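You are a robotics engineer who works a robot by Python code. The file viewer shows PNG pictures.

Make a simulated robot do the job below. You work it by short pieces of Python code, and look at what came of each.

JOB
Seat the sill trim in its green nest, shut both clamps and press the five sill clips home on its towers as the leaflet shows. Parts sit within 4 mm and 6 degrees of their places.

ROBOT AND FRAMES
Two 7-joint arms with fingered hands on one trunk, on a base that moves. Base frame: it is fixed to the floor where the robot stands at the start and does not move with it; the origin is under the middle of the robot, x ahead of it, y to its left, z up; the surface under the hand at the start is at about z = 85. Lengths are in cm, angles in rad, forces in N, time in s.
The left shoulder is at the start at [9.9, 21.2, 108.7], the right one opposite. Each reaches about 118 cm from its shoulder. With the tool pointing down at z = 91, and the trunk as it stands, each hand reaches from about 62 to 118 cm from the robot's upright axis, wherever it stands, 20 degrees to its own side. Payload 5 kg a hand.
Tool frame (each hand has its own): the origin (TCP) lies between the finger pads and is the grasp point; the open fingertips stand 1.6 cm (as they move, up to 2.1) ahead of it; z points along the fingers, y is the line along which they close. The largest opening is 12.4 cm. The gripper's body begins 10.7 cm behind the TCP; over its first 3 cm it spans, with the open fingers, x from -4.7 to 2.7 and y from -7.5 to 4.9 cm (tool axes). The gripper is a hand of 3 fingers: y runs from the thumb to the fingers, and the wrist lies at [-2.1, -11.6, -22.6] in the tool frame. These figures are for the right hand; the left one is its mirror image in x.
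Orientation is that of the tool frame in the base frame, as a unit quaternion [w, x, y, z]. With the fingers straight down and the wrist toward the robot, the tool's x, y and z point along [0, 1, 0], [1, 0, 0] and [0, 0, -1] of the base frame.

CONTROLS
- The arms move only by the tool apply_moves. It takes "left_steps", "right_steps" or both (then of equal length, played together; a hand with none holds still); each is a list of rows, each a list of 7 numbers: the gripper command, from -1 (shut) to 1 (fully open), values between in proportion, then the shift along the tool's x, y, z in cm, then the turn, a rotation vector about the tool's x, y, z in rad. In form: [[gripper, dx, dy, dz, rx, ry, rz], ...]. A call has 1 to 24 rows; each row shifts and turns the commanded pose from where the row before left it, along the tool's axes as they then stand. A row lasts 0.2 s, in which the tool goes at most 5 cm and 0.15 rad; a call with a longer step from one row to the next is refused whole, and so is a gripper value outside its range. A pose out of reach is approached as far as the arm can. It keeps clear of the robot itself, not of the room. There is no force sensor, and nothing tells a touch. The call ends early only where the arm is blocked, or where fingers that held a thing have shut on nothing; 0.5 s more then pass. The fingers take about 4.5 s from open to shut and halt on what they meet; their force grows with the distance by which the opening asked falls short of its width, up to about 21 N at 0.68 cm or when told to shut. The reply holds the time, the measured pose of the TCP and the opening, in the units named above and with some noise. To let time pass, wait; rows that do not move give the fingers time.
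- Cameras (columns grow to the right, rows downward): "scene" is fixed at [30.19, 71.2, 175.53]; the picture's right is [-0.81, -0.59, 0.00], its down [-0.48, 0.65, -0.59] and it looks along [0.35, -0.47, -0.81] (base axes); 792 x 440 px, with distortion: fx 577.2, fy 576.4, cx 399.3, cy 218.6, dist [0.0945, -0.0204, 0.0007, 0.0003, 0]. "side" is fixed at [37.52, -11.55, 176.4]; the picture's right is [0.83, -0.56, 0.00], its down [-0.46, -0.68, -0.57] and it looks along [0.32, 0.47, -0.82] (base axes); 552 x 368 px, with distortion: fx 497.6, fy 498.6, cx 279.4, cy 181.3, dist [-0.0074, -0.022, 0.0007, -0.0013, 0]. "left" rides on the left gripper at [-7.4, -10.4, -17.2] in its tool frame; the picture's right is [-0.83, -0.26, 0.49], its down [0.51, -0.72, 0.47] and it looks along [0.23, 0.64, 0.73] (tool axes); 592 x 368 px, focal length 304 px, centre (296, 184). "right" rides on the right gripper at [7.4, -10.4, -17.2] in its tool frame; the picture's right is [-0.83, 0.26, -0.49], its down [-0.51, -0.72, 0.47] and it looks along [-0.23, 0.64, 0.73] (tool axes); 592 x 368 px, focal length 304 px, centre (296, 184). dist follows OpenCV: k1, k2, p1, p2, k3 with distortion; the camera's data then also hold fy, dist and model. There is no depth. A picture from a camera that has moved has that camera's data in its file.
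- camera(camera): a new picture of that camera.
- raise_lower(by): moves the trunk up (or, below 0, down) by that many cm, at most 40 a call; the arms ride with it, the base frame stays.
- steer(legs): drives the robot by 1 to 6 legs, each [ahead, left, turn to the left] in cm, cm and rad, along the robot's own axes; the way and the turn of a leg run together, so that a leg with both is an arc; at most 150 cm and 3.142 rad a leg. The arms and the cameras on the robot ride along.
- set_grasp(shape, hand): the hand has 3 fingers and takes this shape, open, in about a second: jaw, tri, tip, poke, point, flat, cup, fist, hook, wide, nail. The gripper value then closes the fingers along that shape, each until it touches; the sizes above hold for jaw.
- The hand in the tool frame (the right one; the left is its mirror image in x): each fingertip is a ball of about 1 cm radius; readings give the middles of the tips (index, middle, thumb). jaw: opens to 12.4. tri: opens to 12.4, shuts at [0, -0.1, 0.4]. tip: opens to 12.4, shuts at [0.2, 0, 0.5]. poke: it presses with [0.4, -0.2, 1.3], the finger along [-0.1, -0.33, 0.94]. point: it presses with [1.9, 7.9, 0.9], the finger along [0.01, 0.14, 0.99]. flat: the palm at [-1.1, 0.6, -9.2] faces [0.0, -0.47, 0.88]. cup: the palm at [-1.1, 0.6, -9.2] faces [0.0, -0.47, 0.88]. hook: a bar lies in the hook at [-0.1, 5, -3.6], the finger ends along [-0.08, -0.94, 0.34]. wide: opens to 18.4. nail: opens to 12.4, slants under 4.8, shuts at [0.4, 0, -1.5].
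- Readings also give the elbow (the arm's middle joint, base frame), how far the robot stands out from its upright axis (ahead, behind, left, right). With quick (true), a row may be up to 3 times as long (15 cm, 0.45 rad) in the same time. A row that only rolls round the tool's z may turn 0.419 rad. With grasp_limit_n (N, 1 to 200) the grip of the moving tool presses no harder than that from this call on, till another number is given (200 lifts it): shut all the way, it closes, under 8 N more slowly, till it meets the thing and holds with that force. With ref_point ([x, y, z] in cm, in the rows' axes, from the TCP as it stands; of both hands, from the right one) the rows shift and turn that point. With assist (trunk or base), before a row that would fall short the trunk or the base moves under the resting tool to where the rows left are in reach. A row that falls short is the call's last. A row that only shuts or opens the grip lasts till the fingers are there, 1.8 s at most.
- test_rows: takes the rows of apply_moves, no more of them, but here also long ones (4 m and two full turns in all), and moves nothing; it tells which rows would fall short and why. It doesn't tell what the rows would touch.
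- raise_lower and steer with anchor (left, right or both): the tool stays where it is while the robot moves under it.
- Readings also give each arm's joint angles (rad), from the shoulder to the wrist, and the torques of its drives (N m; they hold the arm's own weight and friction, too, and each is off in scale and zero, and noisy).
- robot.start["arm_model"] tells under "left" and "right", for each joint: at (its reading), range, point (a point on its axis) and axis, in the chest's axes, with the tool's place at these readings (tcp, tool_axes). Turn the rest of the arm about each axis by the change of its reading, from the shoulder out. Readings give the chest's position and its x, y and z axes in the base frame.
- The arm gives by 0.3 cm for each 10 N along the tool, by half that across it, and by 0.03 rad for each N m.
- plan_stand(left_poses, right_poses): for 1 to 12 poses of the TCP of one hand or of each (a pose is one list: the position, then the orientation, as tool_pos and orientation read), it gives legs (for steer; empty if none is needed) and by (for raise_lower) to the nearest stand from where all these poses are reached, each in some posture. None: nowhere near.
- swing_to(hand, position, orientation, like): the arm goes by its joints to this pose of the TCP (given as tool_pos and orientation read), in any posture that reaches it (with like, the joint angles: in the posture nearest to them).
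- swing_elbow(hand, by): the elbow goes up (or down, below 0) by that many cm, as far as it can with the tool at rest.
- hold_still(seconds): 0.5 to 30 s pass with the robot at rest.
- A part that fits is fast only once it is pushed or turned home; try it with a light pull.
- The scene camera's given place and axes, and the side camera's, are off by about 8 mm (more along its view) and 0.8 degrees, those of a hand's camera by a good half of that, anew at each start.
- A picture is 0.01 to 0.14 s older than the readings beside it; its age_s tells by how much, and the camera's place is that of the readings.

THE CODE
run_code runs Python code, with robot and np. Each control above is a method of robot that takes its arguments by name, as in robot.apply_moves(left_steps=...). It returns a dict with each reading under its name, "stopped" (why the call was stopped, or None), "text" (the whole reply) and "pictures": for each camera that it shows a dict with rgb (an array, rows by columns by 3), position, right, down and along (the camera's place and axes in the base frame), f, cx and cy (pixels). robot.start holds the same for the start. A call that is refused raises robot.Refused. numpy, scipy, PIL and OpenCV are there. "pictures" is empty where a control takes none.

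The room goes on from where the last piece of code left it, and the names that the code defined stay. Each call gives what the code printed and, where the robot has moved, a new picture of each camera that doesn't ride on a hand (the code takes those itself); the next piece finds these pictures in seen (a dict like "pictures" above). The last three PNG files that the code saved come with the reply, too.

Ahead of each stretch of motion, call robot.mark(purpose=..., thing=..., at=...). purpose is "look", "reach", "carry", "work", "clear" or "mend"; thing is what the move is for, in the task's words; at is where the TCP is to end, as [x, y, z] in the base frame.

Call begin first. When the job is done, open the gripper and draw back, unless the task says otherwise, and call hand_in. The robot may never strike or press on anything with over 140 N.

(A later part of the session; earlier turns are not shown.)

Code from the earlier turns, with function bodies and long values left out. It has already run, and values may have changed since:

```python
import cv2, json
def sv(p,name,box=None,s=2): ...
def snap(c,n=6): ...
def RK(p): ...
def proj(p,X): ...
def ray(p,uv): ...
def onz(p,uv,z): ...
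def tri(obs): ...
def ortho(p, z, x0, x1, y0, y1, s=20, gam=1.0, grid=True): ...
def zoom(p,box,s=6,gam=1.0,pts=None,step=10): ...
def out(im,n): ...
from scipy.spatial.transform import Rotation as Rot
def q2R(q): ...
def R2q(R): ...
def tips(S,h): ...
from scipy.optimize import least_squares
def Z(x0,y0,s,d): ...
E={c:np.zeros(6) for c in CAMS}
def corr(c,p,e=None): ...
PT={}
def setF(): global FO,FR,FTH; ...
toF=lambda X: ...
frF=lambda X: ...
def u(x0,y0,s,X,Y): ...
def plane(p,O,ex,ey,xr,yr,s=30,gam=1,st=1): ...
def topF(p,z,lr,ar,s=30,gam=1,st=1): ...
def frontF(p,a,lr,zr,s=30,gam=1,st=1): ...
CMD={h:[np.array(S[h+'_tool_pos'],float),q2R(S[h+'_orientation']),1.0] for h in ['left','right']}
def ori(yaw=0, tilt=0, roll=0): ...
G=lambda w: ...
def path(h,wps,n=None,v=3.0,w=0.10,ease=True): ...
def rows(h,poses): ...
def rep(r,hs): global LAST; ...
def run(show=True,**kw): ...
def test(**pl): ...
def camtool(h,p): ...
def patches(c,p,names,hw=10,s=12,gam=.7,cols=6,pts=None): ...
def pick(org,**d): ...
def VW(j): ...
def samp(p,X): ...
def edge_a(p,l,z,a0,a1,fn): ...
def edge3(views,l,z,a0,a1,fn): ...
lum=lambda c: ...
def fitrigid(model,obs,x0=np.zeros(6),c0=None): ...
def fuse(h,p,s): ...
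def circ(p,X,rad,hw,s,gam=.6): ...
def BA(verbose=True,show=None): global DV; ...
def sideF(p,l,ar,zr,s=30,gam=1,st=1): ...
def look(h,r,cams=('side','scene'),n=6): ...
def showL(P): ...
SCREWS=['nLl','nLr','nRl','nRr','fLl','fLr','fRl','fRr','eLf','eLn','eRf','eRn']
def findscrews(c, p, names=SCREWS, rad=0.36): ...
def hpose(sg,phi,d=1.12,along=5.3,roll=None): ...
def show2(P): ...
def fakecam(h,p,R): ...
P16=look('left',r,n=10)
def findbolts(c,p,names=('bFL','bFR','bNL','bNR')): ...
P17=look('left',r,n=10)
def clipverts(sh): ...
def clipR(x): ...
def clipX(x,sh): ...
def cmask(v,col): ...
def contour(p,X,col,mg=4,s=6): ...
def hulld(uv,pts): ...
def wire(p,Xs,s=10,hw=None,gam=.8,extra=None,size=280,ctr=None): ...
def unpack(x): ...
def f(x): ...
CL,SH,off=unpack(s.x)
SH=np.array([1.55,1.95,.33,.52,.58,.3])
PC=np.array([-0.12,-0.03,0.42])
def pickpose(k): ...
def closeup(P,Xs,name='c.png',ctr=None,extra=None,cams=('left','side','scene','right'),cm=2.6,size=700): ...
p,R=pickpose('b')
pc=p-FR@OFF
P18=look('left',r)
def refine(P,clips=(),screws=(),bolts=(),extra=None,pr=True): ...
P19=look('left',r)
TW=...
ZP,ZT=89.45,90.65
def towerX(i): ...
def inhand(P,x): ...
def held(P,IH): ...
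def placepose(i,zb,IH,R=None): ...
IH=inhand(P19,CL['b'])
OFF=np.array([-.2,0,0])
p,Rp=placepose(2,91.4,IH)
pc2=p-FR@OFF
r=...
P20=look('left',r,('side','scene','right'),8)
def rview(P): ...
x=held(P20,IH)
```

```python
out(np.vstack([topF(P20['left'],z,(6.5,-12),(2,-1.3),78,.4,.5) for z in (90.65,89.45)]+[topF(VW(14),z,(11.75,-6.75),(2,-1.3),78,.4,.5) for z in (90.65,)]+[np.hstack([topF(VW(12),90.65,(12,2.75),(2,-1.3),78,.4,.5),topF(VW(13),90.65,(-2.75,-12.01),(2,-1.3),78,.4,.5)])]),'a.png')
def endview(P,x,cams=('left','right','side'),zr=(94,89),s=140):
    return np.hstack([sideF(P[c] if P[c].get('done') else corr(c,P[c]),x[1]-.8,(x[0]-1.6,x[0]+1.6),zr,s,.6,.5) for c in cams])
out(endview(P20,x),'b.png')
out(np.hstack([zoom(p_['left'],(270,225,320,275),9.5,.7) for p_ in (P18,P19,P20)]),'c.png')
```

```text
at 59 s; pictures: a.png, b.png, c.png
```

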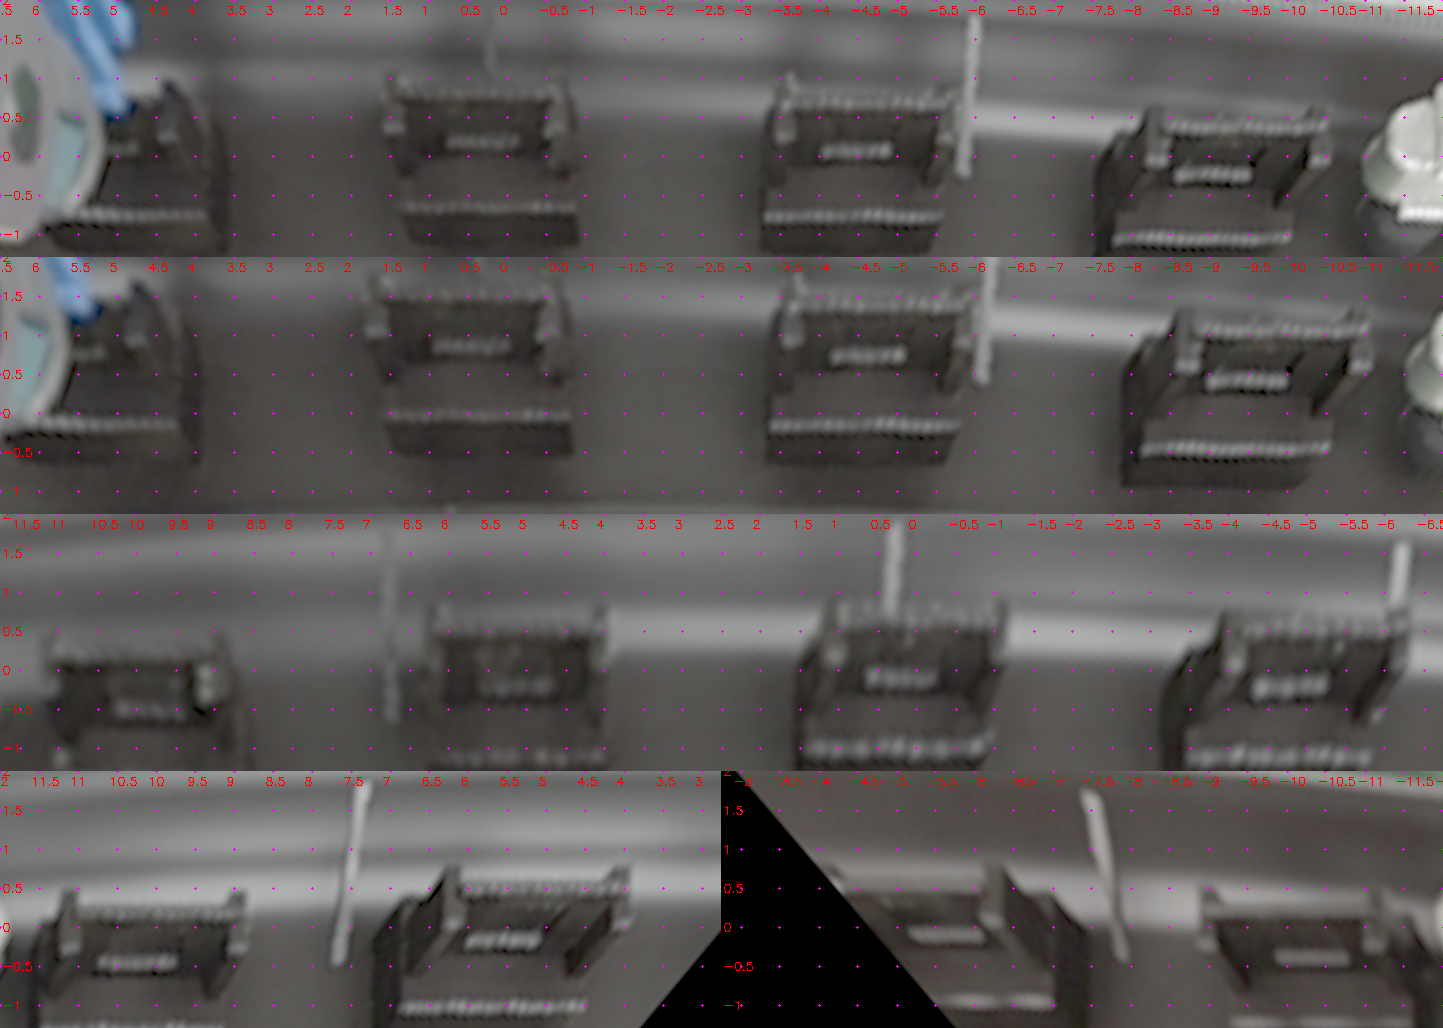

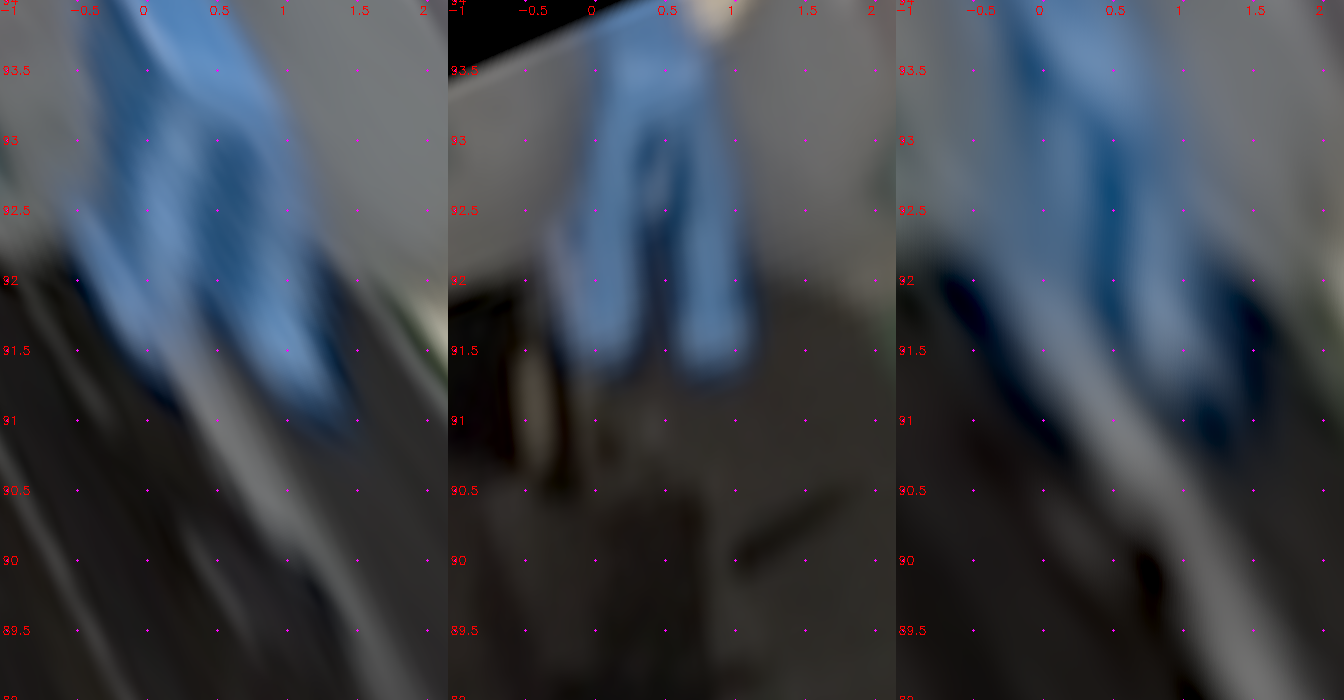

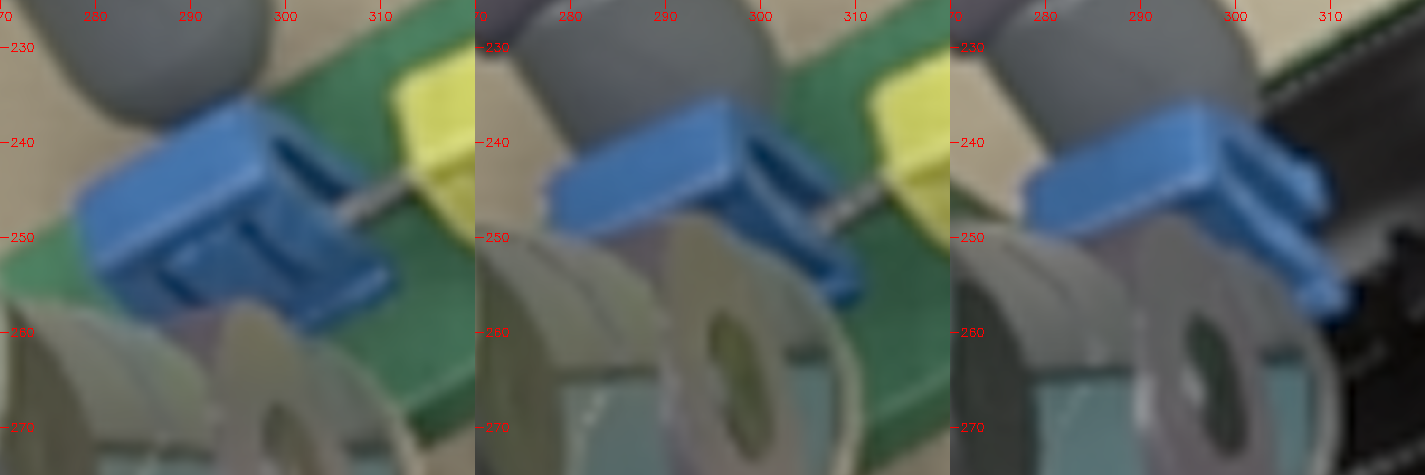

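```python
def stretch(p,lo=5,hi=75):
    q=dict(p); q['f32']=np.clip((p['f32']-lo)/(hi-lo)*255,0,255).astype(np.float32); return q
qr=stretch(VW(15),3,45)
out(np.vstack([np.hstack([sideF(qr,TW[i][1]+dl,(-1,2),(92,88),95,.8,.5) for i in TW]) for dl in (-1.2,0)]+[np.hstack([sideF(stretch(P20['right'],3,45),TW[i][1]-1.2,(-1,2),(92,88),95,.8,.5) for i in TW])]),'a.png')
ql=stretch(corr('left',P20['left']))
out(np.vstack([topF(ql,z,(6.5,-12),(2,-1.3),78,.7,.5) for z in (90.65,89.45)]+[topF(stretch(corr('scene',P17['scene'])),90.65,(11.75,-6.75),(2,-1.3),78,.7,.5),topF(stretch(corr('side',P17['side']),3,45),90.65,(11.75,-6.75),(2,-1.3),78,.7,.5),topF(qr,90.65,(11.75,-6.75),(2,-1.3),78,.7,.5)]),'b.png')
print(toF(VW(15)['position']))
```

```text
[ -9.81252016 -40.55028897 113.4773189 ]
at 59 s; pictures: a.png, b.png
```

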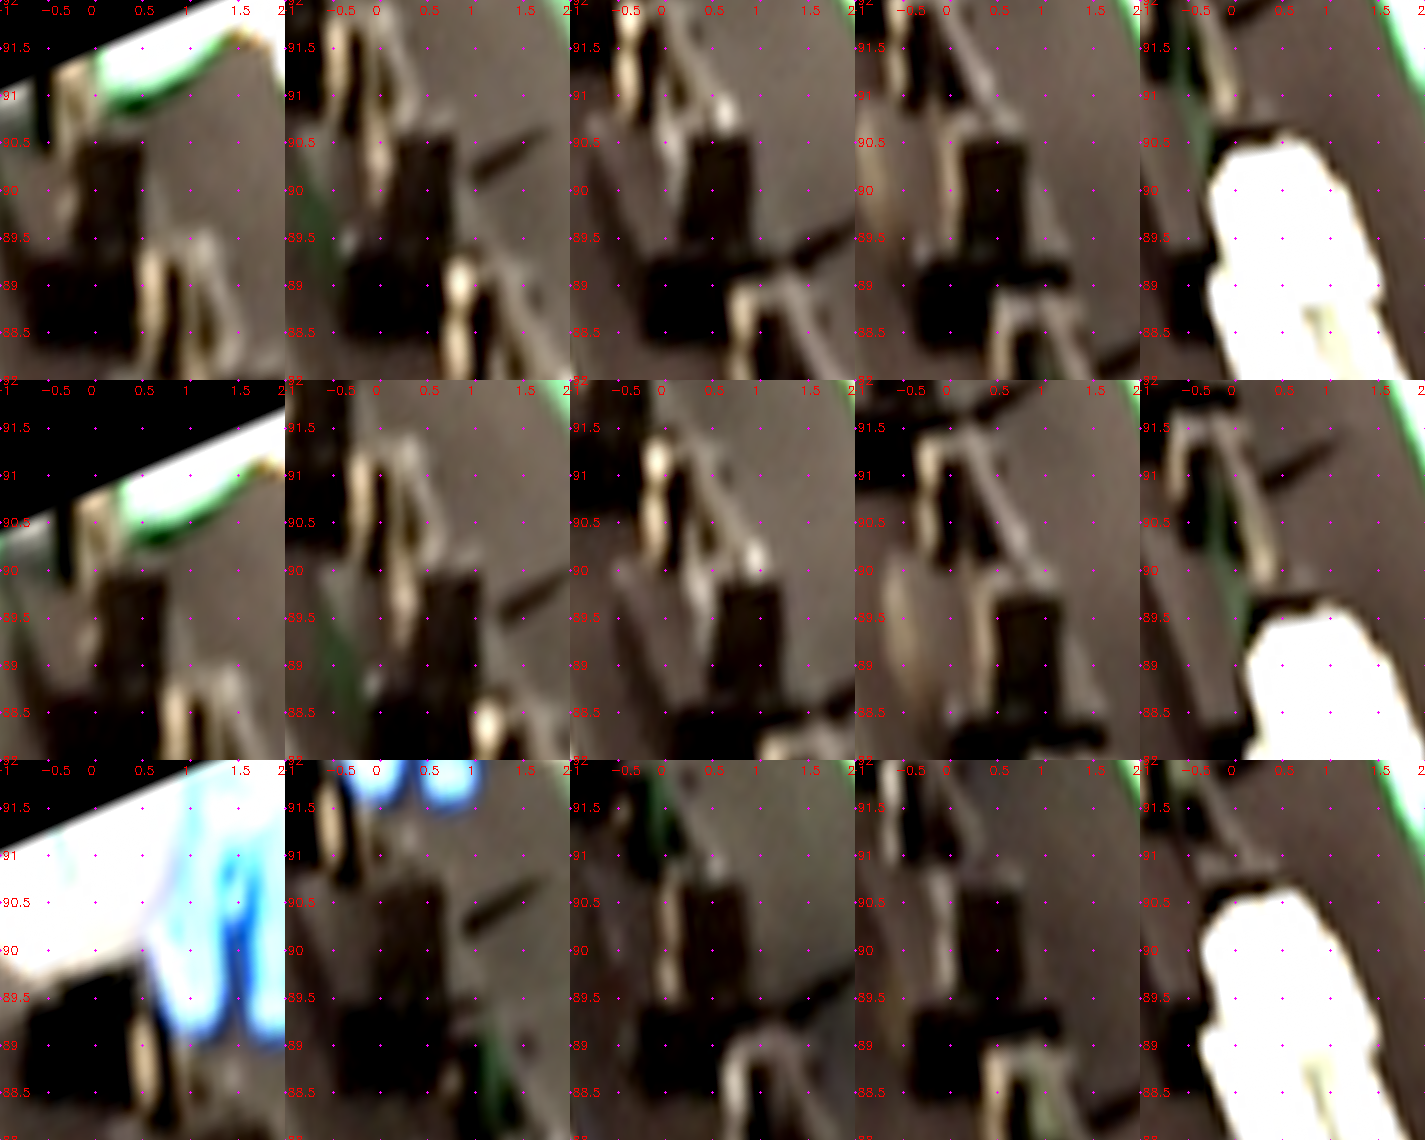

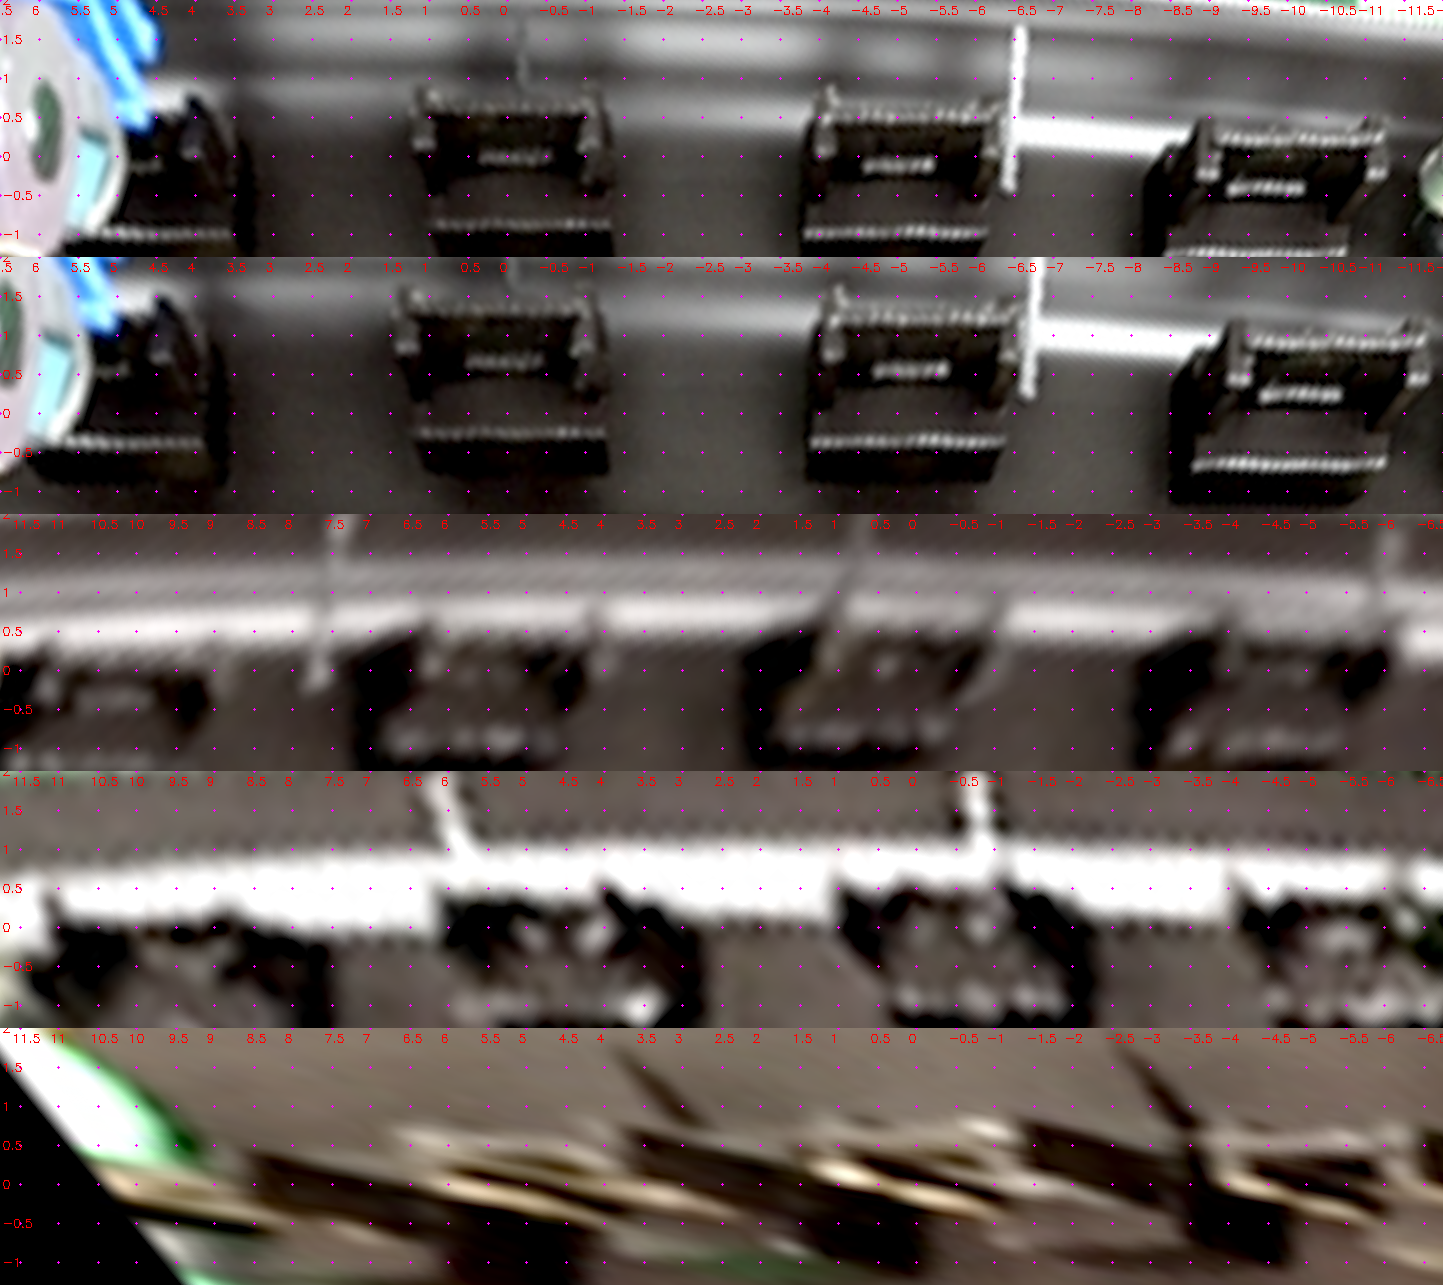

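```python
TW={1:np.array([.12,10.06]),2:np.array([.43,5.06]),3:np.array([.54,-.01]),4:np.array([.44,-5.08]),5:np.array([.13,-10.08])}
def topview(P,x,c='left',s=150):
    q=P[c] if P[c].get('done') else corr(c,P[c]); C=frF(x[:3]+clipR(x)@[0,0,SH[1]])
    return plane(q,C,FR[:,1],FR[:,0],(1.6,-1.6),(1.2,-1.8),s,.8,.5)
def topyaw(P,x,col):
    q=corr('left',P['left']); C=x[:3]+clipR(x)@[0,0,SH[1]]; ls=np.linspace(-.5,.5,15); aa=np.linspace(.95,0,96); e=[]
    for l in ls:
        v=samp(q,frF(C+np.c_[aa,np.full(96,l),0*aa])); m=(v[:,2]-v[:,0]) if col=='b' else lum(v)+v[:,0]-v[:,2]
        th=(m[:15].mean()+m.max())/2; i=np.argmax(m>th); e.append(np.interp(th,m[i-1:i+1],aa[i-1:i+1]))
    k=np.polyfit(ls,e,1); return round(-np.degrees(np.arctan(k[0])),1),round(k[1],2)
print(topyaw(P18,CL['b'],'b'),topyaw(P19,CL['b'],'b'),topyaw(P20,x,'b'))
P17r={'left':corr('left',P17['left'],DV[16])}
for k in ['b','y2','y3','y4']: print(k,topyaw(P17r,CL[k],k[0]),topyaw(P18,CL[k],k[0]))
out(np.hstack([topview(P18,CL['b']),topview(P19,CL['b']),topview(P20,x)]),'a.png')
```

```text
(np.float64(1.0), np.float64(0.33)) (np.float64(-6.4), np.float64(0.48)) (np.float64(-4.2), np.float64(0.45))
b (np.float64(-1.8), np.float64(0.5)) (np.float64(1.0), np.float64(0.33))
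y2 (np.float64(-4.0), np.float64(0.39)) (np.float64(-2.0), np.float64(0.75))
y3 (np.float64(-8.4), np.float64(0.46)) (np.float64(-8.1), np.float64(0.38))
y4 (np.float64(1.2), np.float64(0.43)) (np.float64(3.1), np.float64(0.34))
at 59 s; pictures: a.png
```

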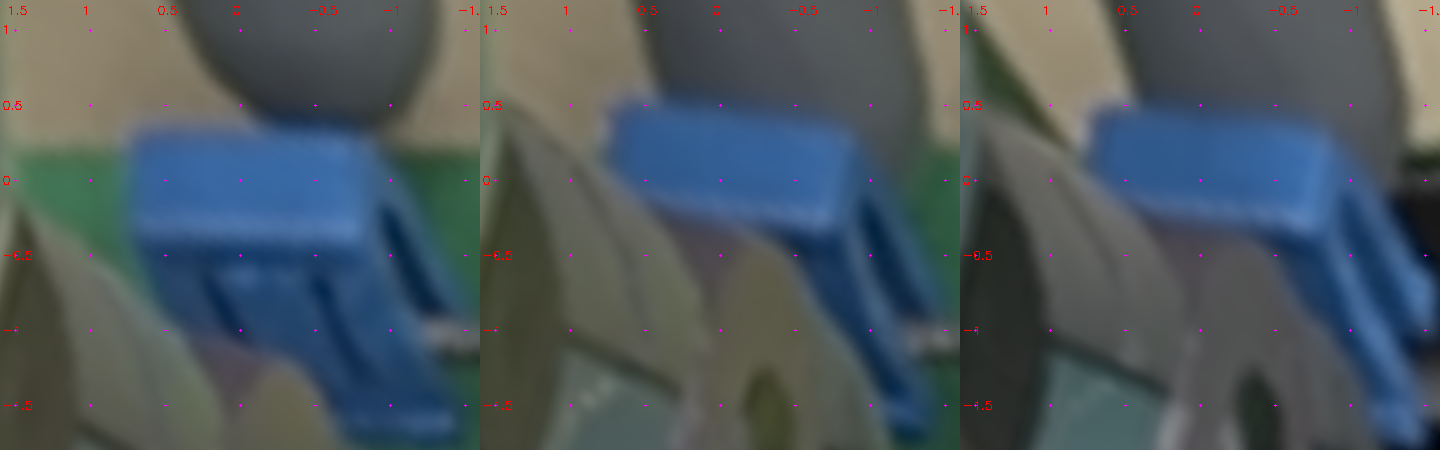

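```python
x2=x+np.array([.05,-.05,0,-5,0,0]); IH=inhand(P20,x2)
OFF=toF(P20['left']['tp'])-toF(CMD['left'][0])
def rview(P):
    # the parked right camera sways a little with the trunk: take its shift from the picture
    a=P16['right']['f32'][95:240,0:150].mean(-1); b=P['right']['f32'][95:240,0:150].mean(-1)
    W=np.eye(2,3,dtype=np.float32); cv2.findTransformECC(a,b,W,cv2.MOTION_TRANSLATION,(3,50,1e-5),None,1)
    q=dict(VW(15)); q['rgb']=P['right']['rgb']; q['f32']=P['right']['f32']; q['cx']+=W[0,2]; q['cy']+=W[1,2]; q['done']=True; P['right']=q
def attower(r,i,IH,col,zc=None):
    P=look('left',r,('side','scene','right'),8); refine(P,screws=SCREWS); rview(P); x=held(P,IH); print('clip if unmoved',np.round(x,2),'top',topyaw(P,x,col))
    closeup(P,[clipX(x,SH)],ctr=frF([*TW[i],x[2]+.3 if zc is None else zc]))
    a=np.hstack([sideF(P['right'],TW[i][1]-d,(-1.2,2),(93.5,88.5),140,g,.5) for d,g in ((.8,.6),(1.2,.35))]); b=topview(P,x); b=np.vstack([b,np.zeros((a.shape[0]-b.shape[0],b.shape[1],3),np.uint8)])
    out(np.hstack([a,b]),'b.png'); return P,x
p1,Rp=placepose(2,91.1,IH); p2,_=placepose(2,90.4,IH)
r=run(left=path('left',[(p1-FR@OFF,Rp,None)],n=4)+[((p1*(1-s)+p2*s)-FR@OFF,Rp,-1) for s in (.25,.55,.85,1)])
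P21,x=attower(r,2,IH,'b')
```

```text
t 60.7 stopped None
left F [ 0.56  5.24 92.36] err(F) [-0.    0.01  0.31] rot [0.003 0.002 0.002] gap 0.76 tips [[-0.31, 1.2, 0.59], [1.3, -0.27, -7.1], [0.08, -1.4, 0.32]]
  q [1.536, 1.203, -0.641, 1.948, 0.939, -1.464, 0.817] tq [34.9, 19.21, 20.14, 5.19, -0.54, 0.81, 0.02]
tcp [ 0.51  5.2  92.33] cmd [ 0.56  5.22 92.05] tips [[1.76, 5.0, 91.8], [-0.2, 6.41, 99.42], [-0.87, 5.17, 91.95]]
refined tcp [ 0.45  5.22 92.27] off [-0.12 -0.    0.22] ['nLl', 'nLr', 'nRl', 'nRr', 'fRl', 'fRr', 'eLn'] tips [[1.7, 5.01, 91.73], [-0.94, 5.18, 91.89]]
clip if unmoved [ 0.46  5.   90.58 -0.1   0.22  0.14] top (np.float64(1.2), np.float64(0.42))
at 61 s; pictures: scene, side, c.png, b.png
```

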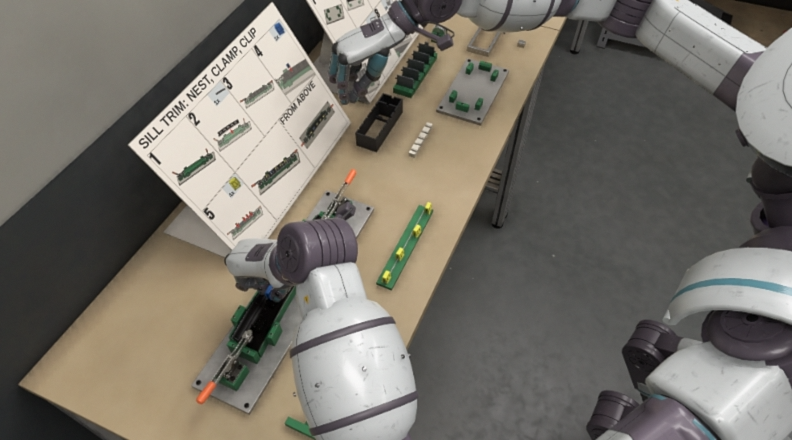

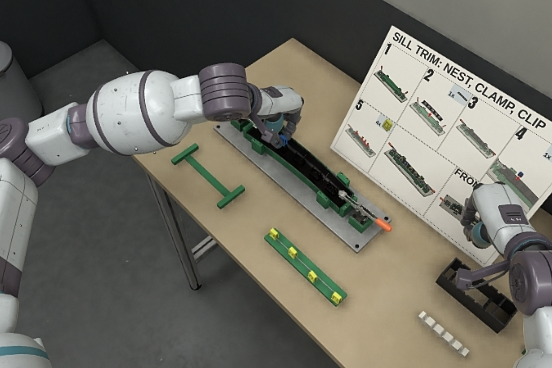

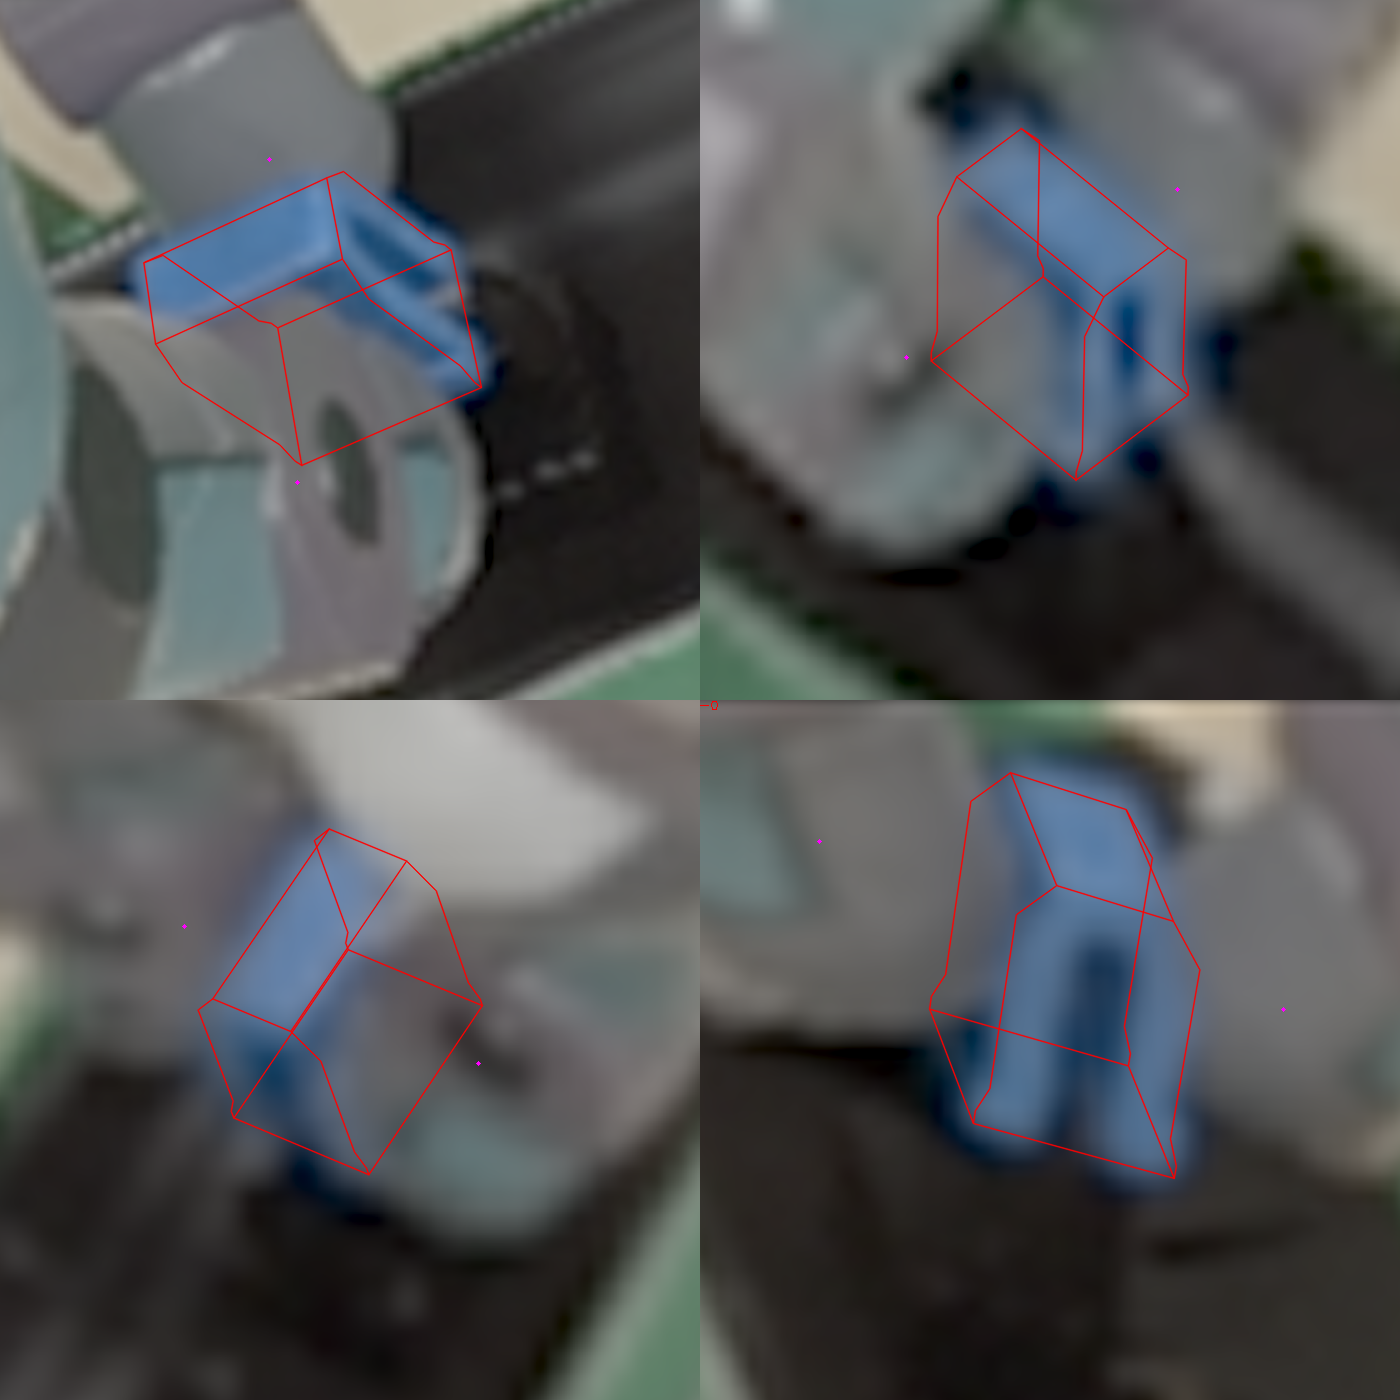

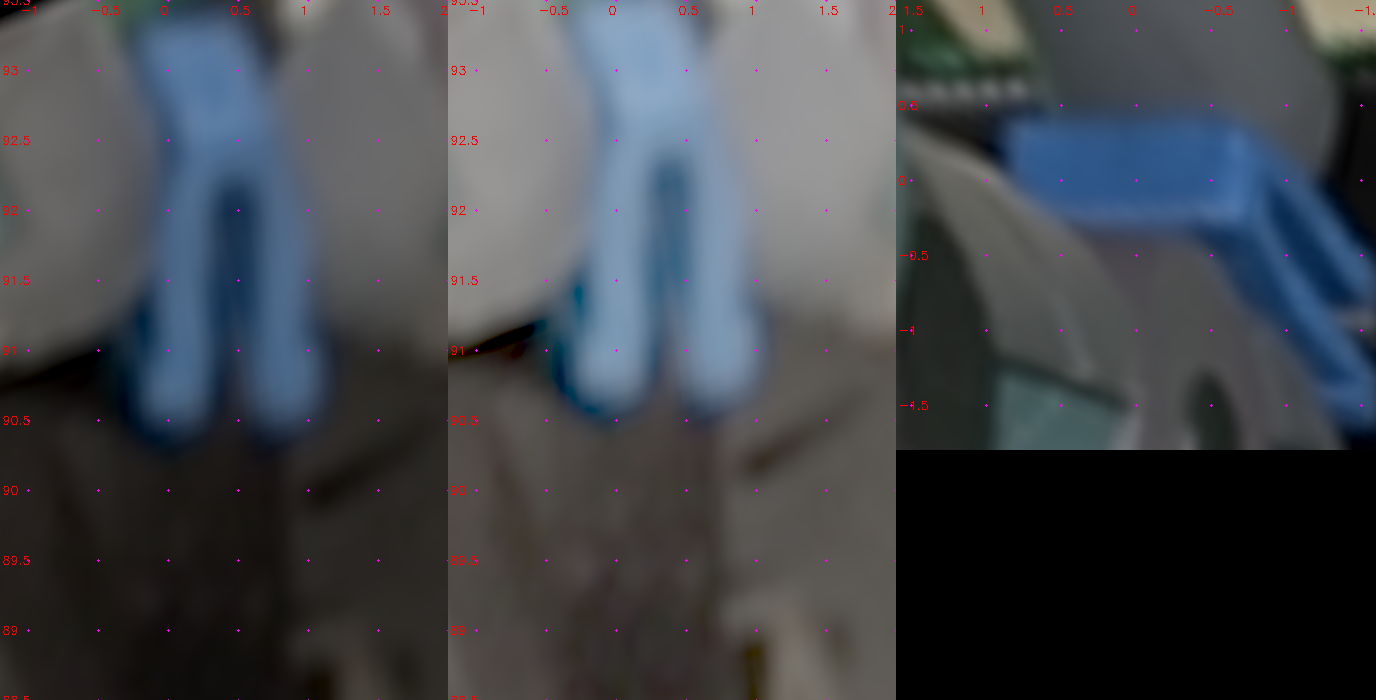

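```python
robot.mark(purpose='work',thing='blue sill clip',at=placepose(2,89.5,IH)[0].round(1).tolist())
r=run(left=path('left',[(CMD['left'][0]+[0,0,-.75],None,None)],n=4,ease=False))
P22,x=attower(r,2,IH,'b')
```

```text
t 61.8 stopped None
left F [ 0.45  5.31 91.21] err(F) [-0.11  0.09 -0.09] rot [0.003 0.005 0.002] gap 0.78 tips [[-0.31, 1.2, 0.59], [1.3, -0.27, -7.1], [0.08, -1.4, 0.32]]
  q [1.518, 1.208, -0.644, 1.951, 0.93, -1.447, 0.824] tq [36.92, 21.23, 21.54, 4.52, -0.67, 1.06, 0.01]
tcp [ 0.44  5.24 91.2 ] cmd [ 0.56  5.22 91.3 ] tips [[1.68, 5.04, 90.66], [-0.27, 6.43, 98.29], [-0.95, 5.21, 90.81]]
refined tcp [ 0.41  5.23 91.19] off [-0.15  0.01 -0.11] ['nLl', 'nLr', 'nRl', 'nRr', 'fRl', 'fRr', 'eLn'] tips [[1.66, 5.03, 90.65], [-0.97, 5.19, 90.8]]
clip if unmoved [ 0.43  5.01 89.5  -0.13  0.2   0.22] top (np.float64(0.6), np.float64(0.44))
at 62 s; pictures: scene, side, c.png, b.png
```

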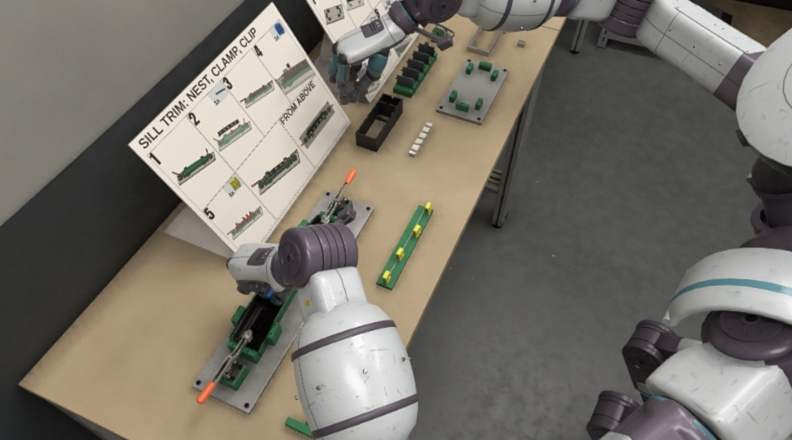

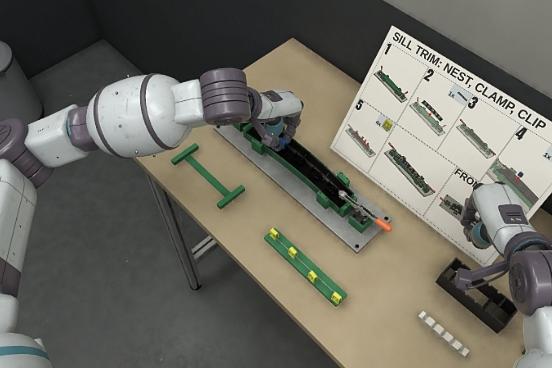

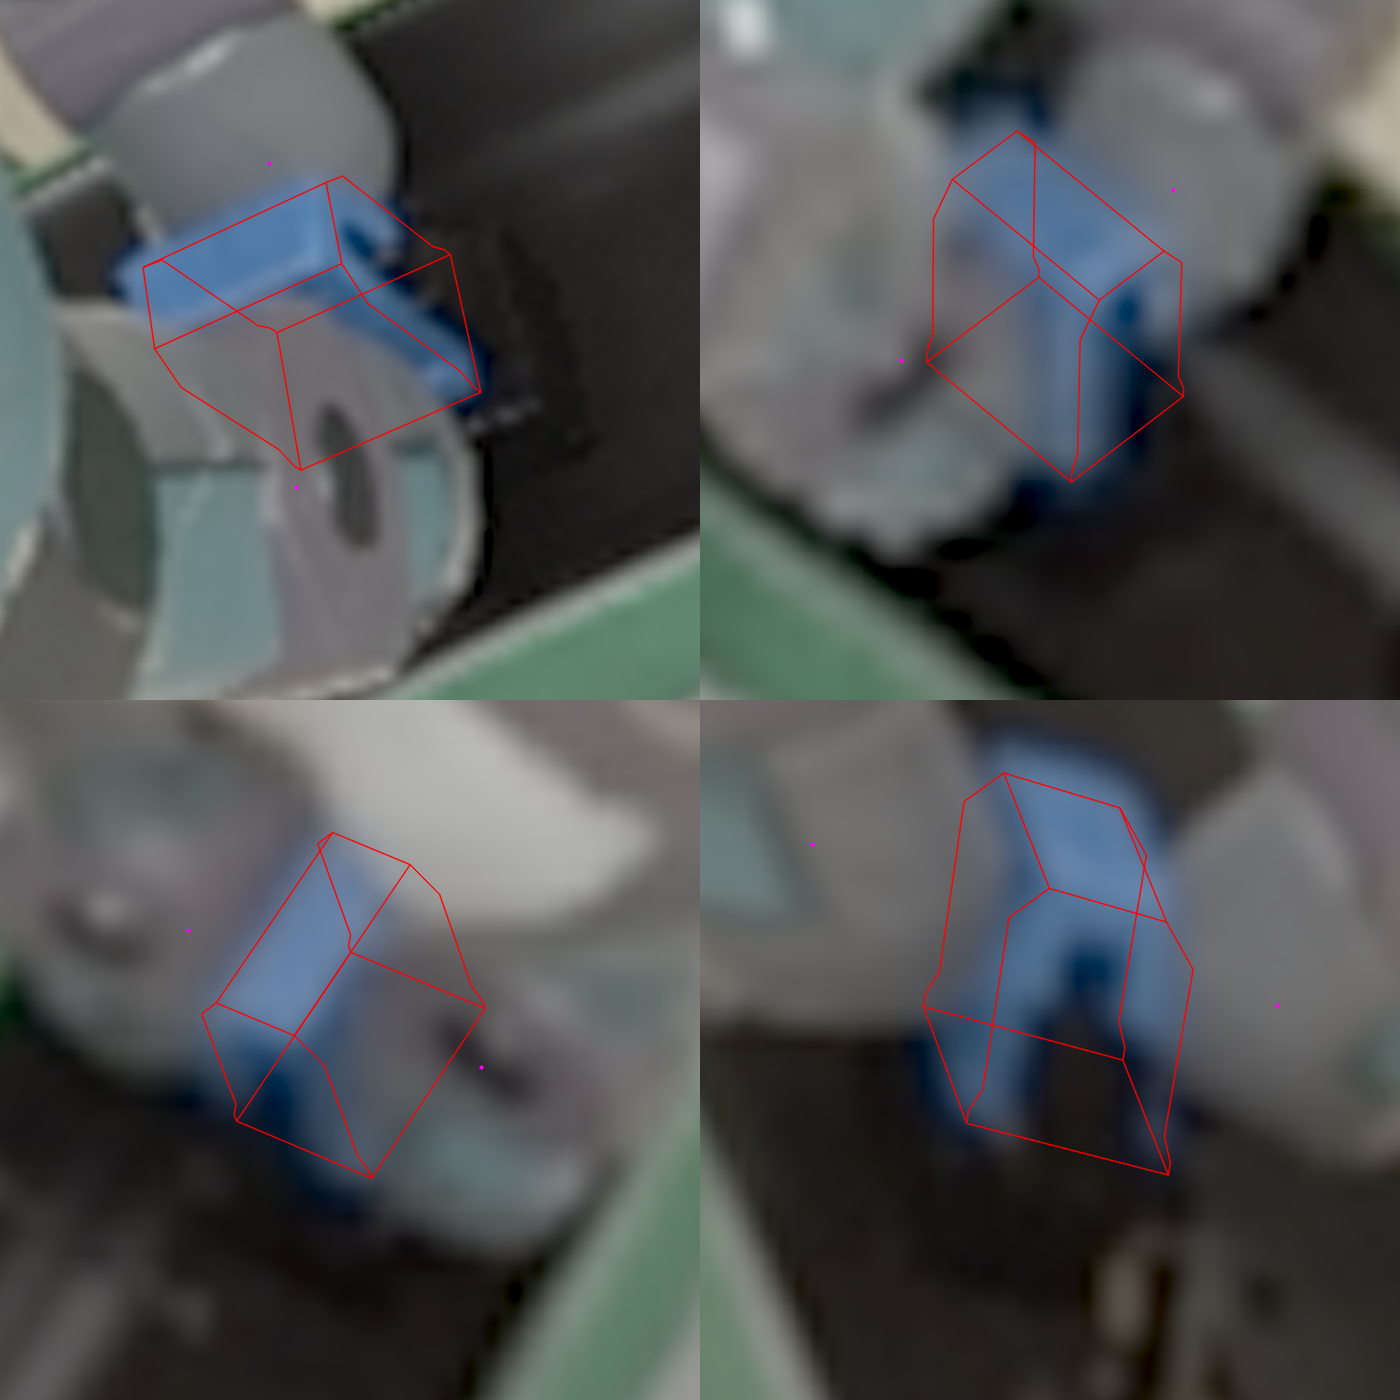

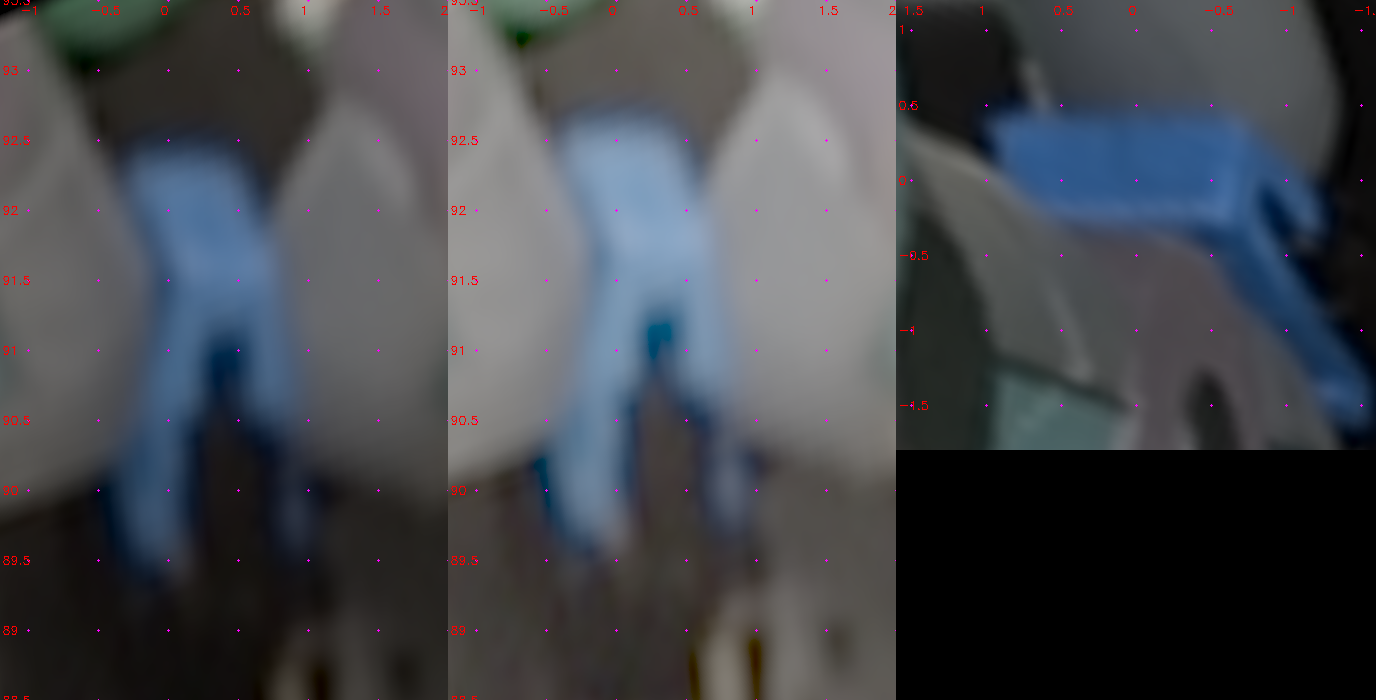

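```python
pseat=CMD['left'][0].copy()
r=run(left=path('left',[(pseat+[0,0,-.6],None,None)],n=3,ease=False))
P23,x=attower(r,2,IH,'b',89.8)
```

```text
t 62.7 stopped None
left F [ 0.38  5.18 90.98] err(F) [-0.18 -0.04  0.28] rot [-0.001  0.003  0.001] gap 0.79 tips [[-0.31, 1.2, 0.59], [1.3, -0.27, -7.1], [0.08, -1.4, 0.32]]
  q [1.511, 1.211, -0.642, 1.953, 0.927, -1.438, 0.826] tq [30.07, 20.21, 17.53, 4.6, 0.28, 0.79, -0.06]
tcp [ 0.37  5.23 90.96] cmd [ 0.56  5.22 90.7 ] tips [[1.62, 5.03, 90.43], [-0.36, 6.43, 98.04], [-1.02, 5.19, 90.57]]
refined tcp [ 0.4   5.28 91.  ] off [-0.16  0.06  0.3 ] ['nLl', 'nLr', 'nRl', 'nRr', 'fRl', 'fRr', 'eLn'] tips [[1.65, 5.08, 90.47], [-0.98, 5.25, 90.61]]
clip if unmoved [ 0.43  5.06 89.31 -0.11 -0.04  0.16] top (np.float64(-0.5), np.float64(0.47))
at 63 s; pictures: scene, side, c.png, b.png
```

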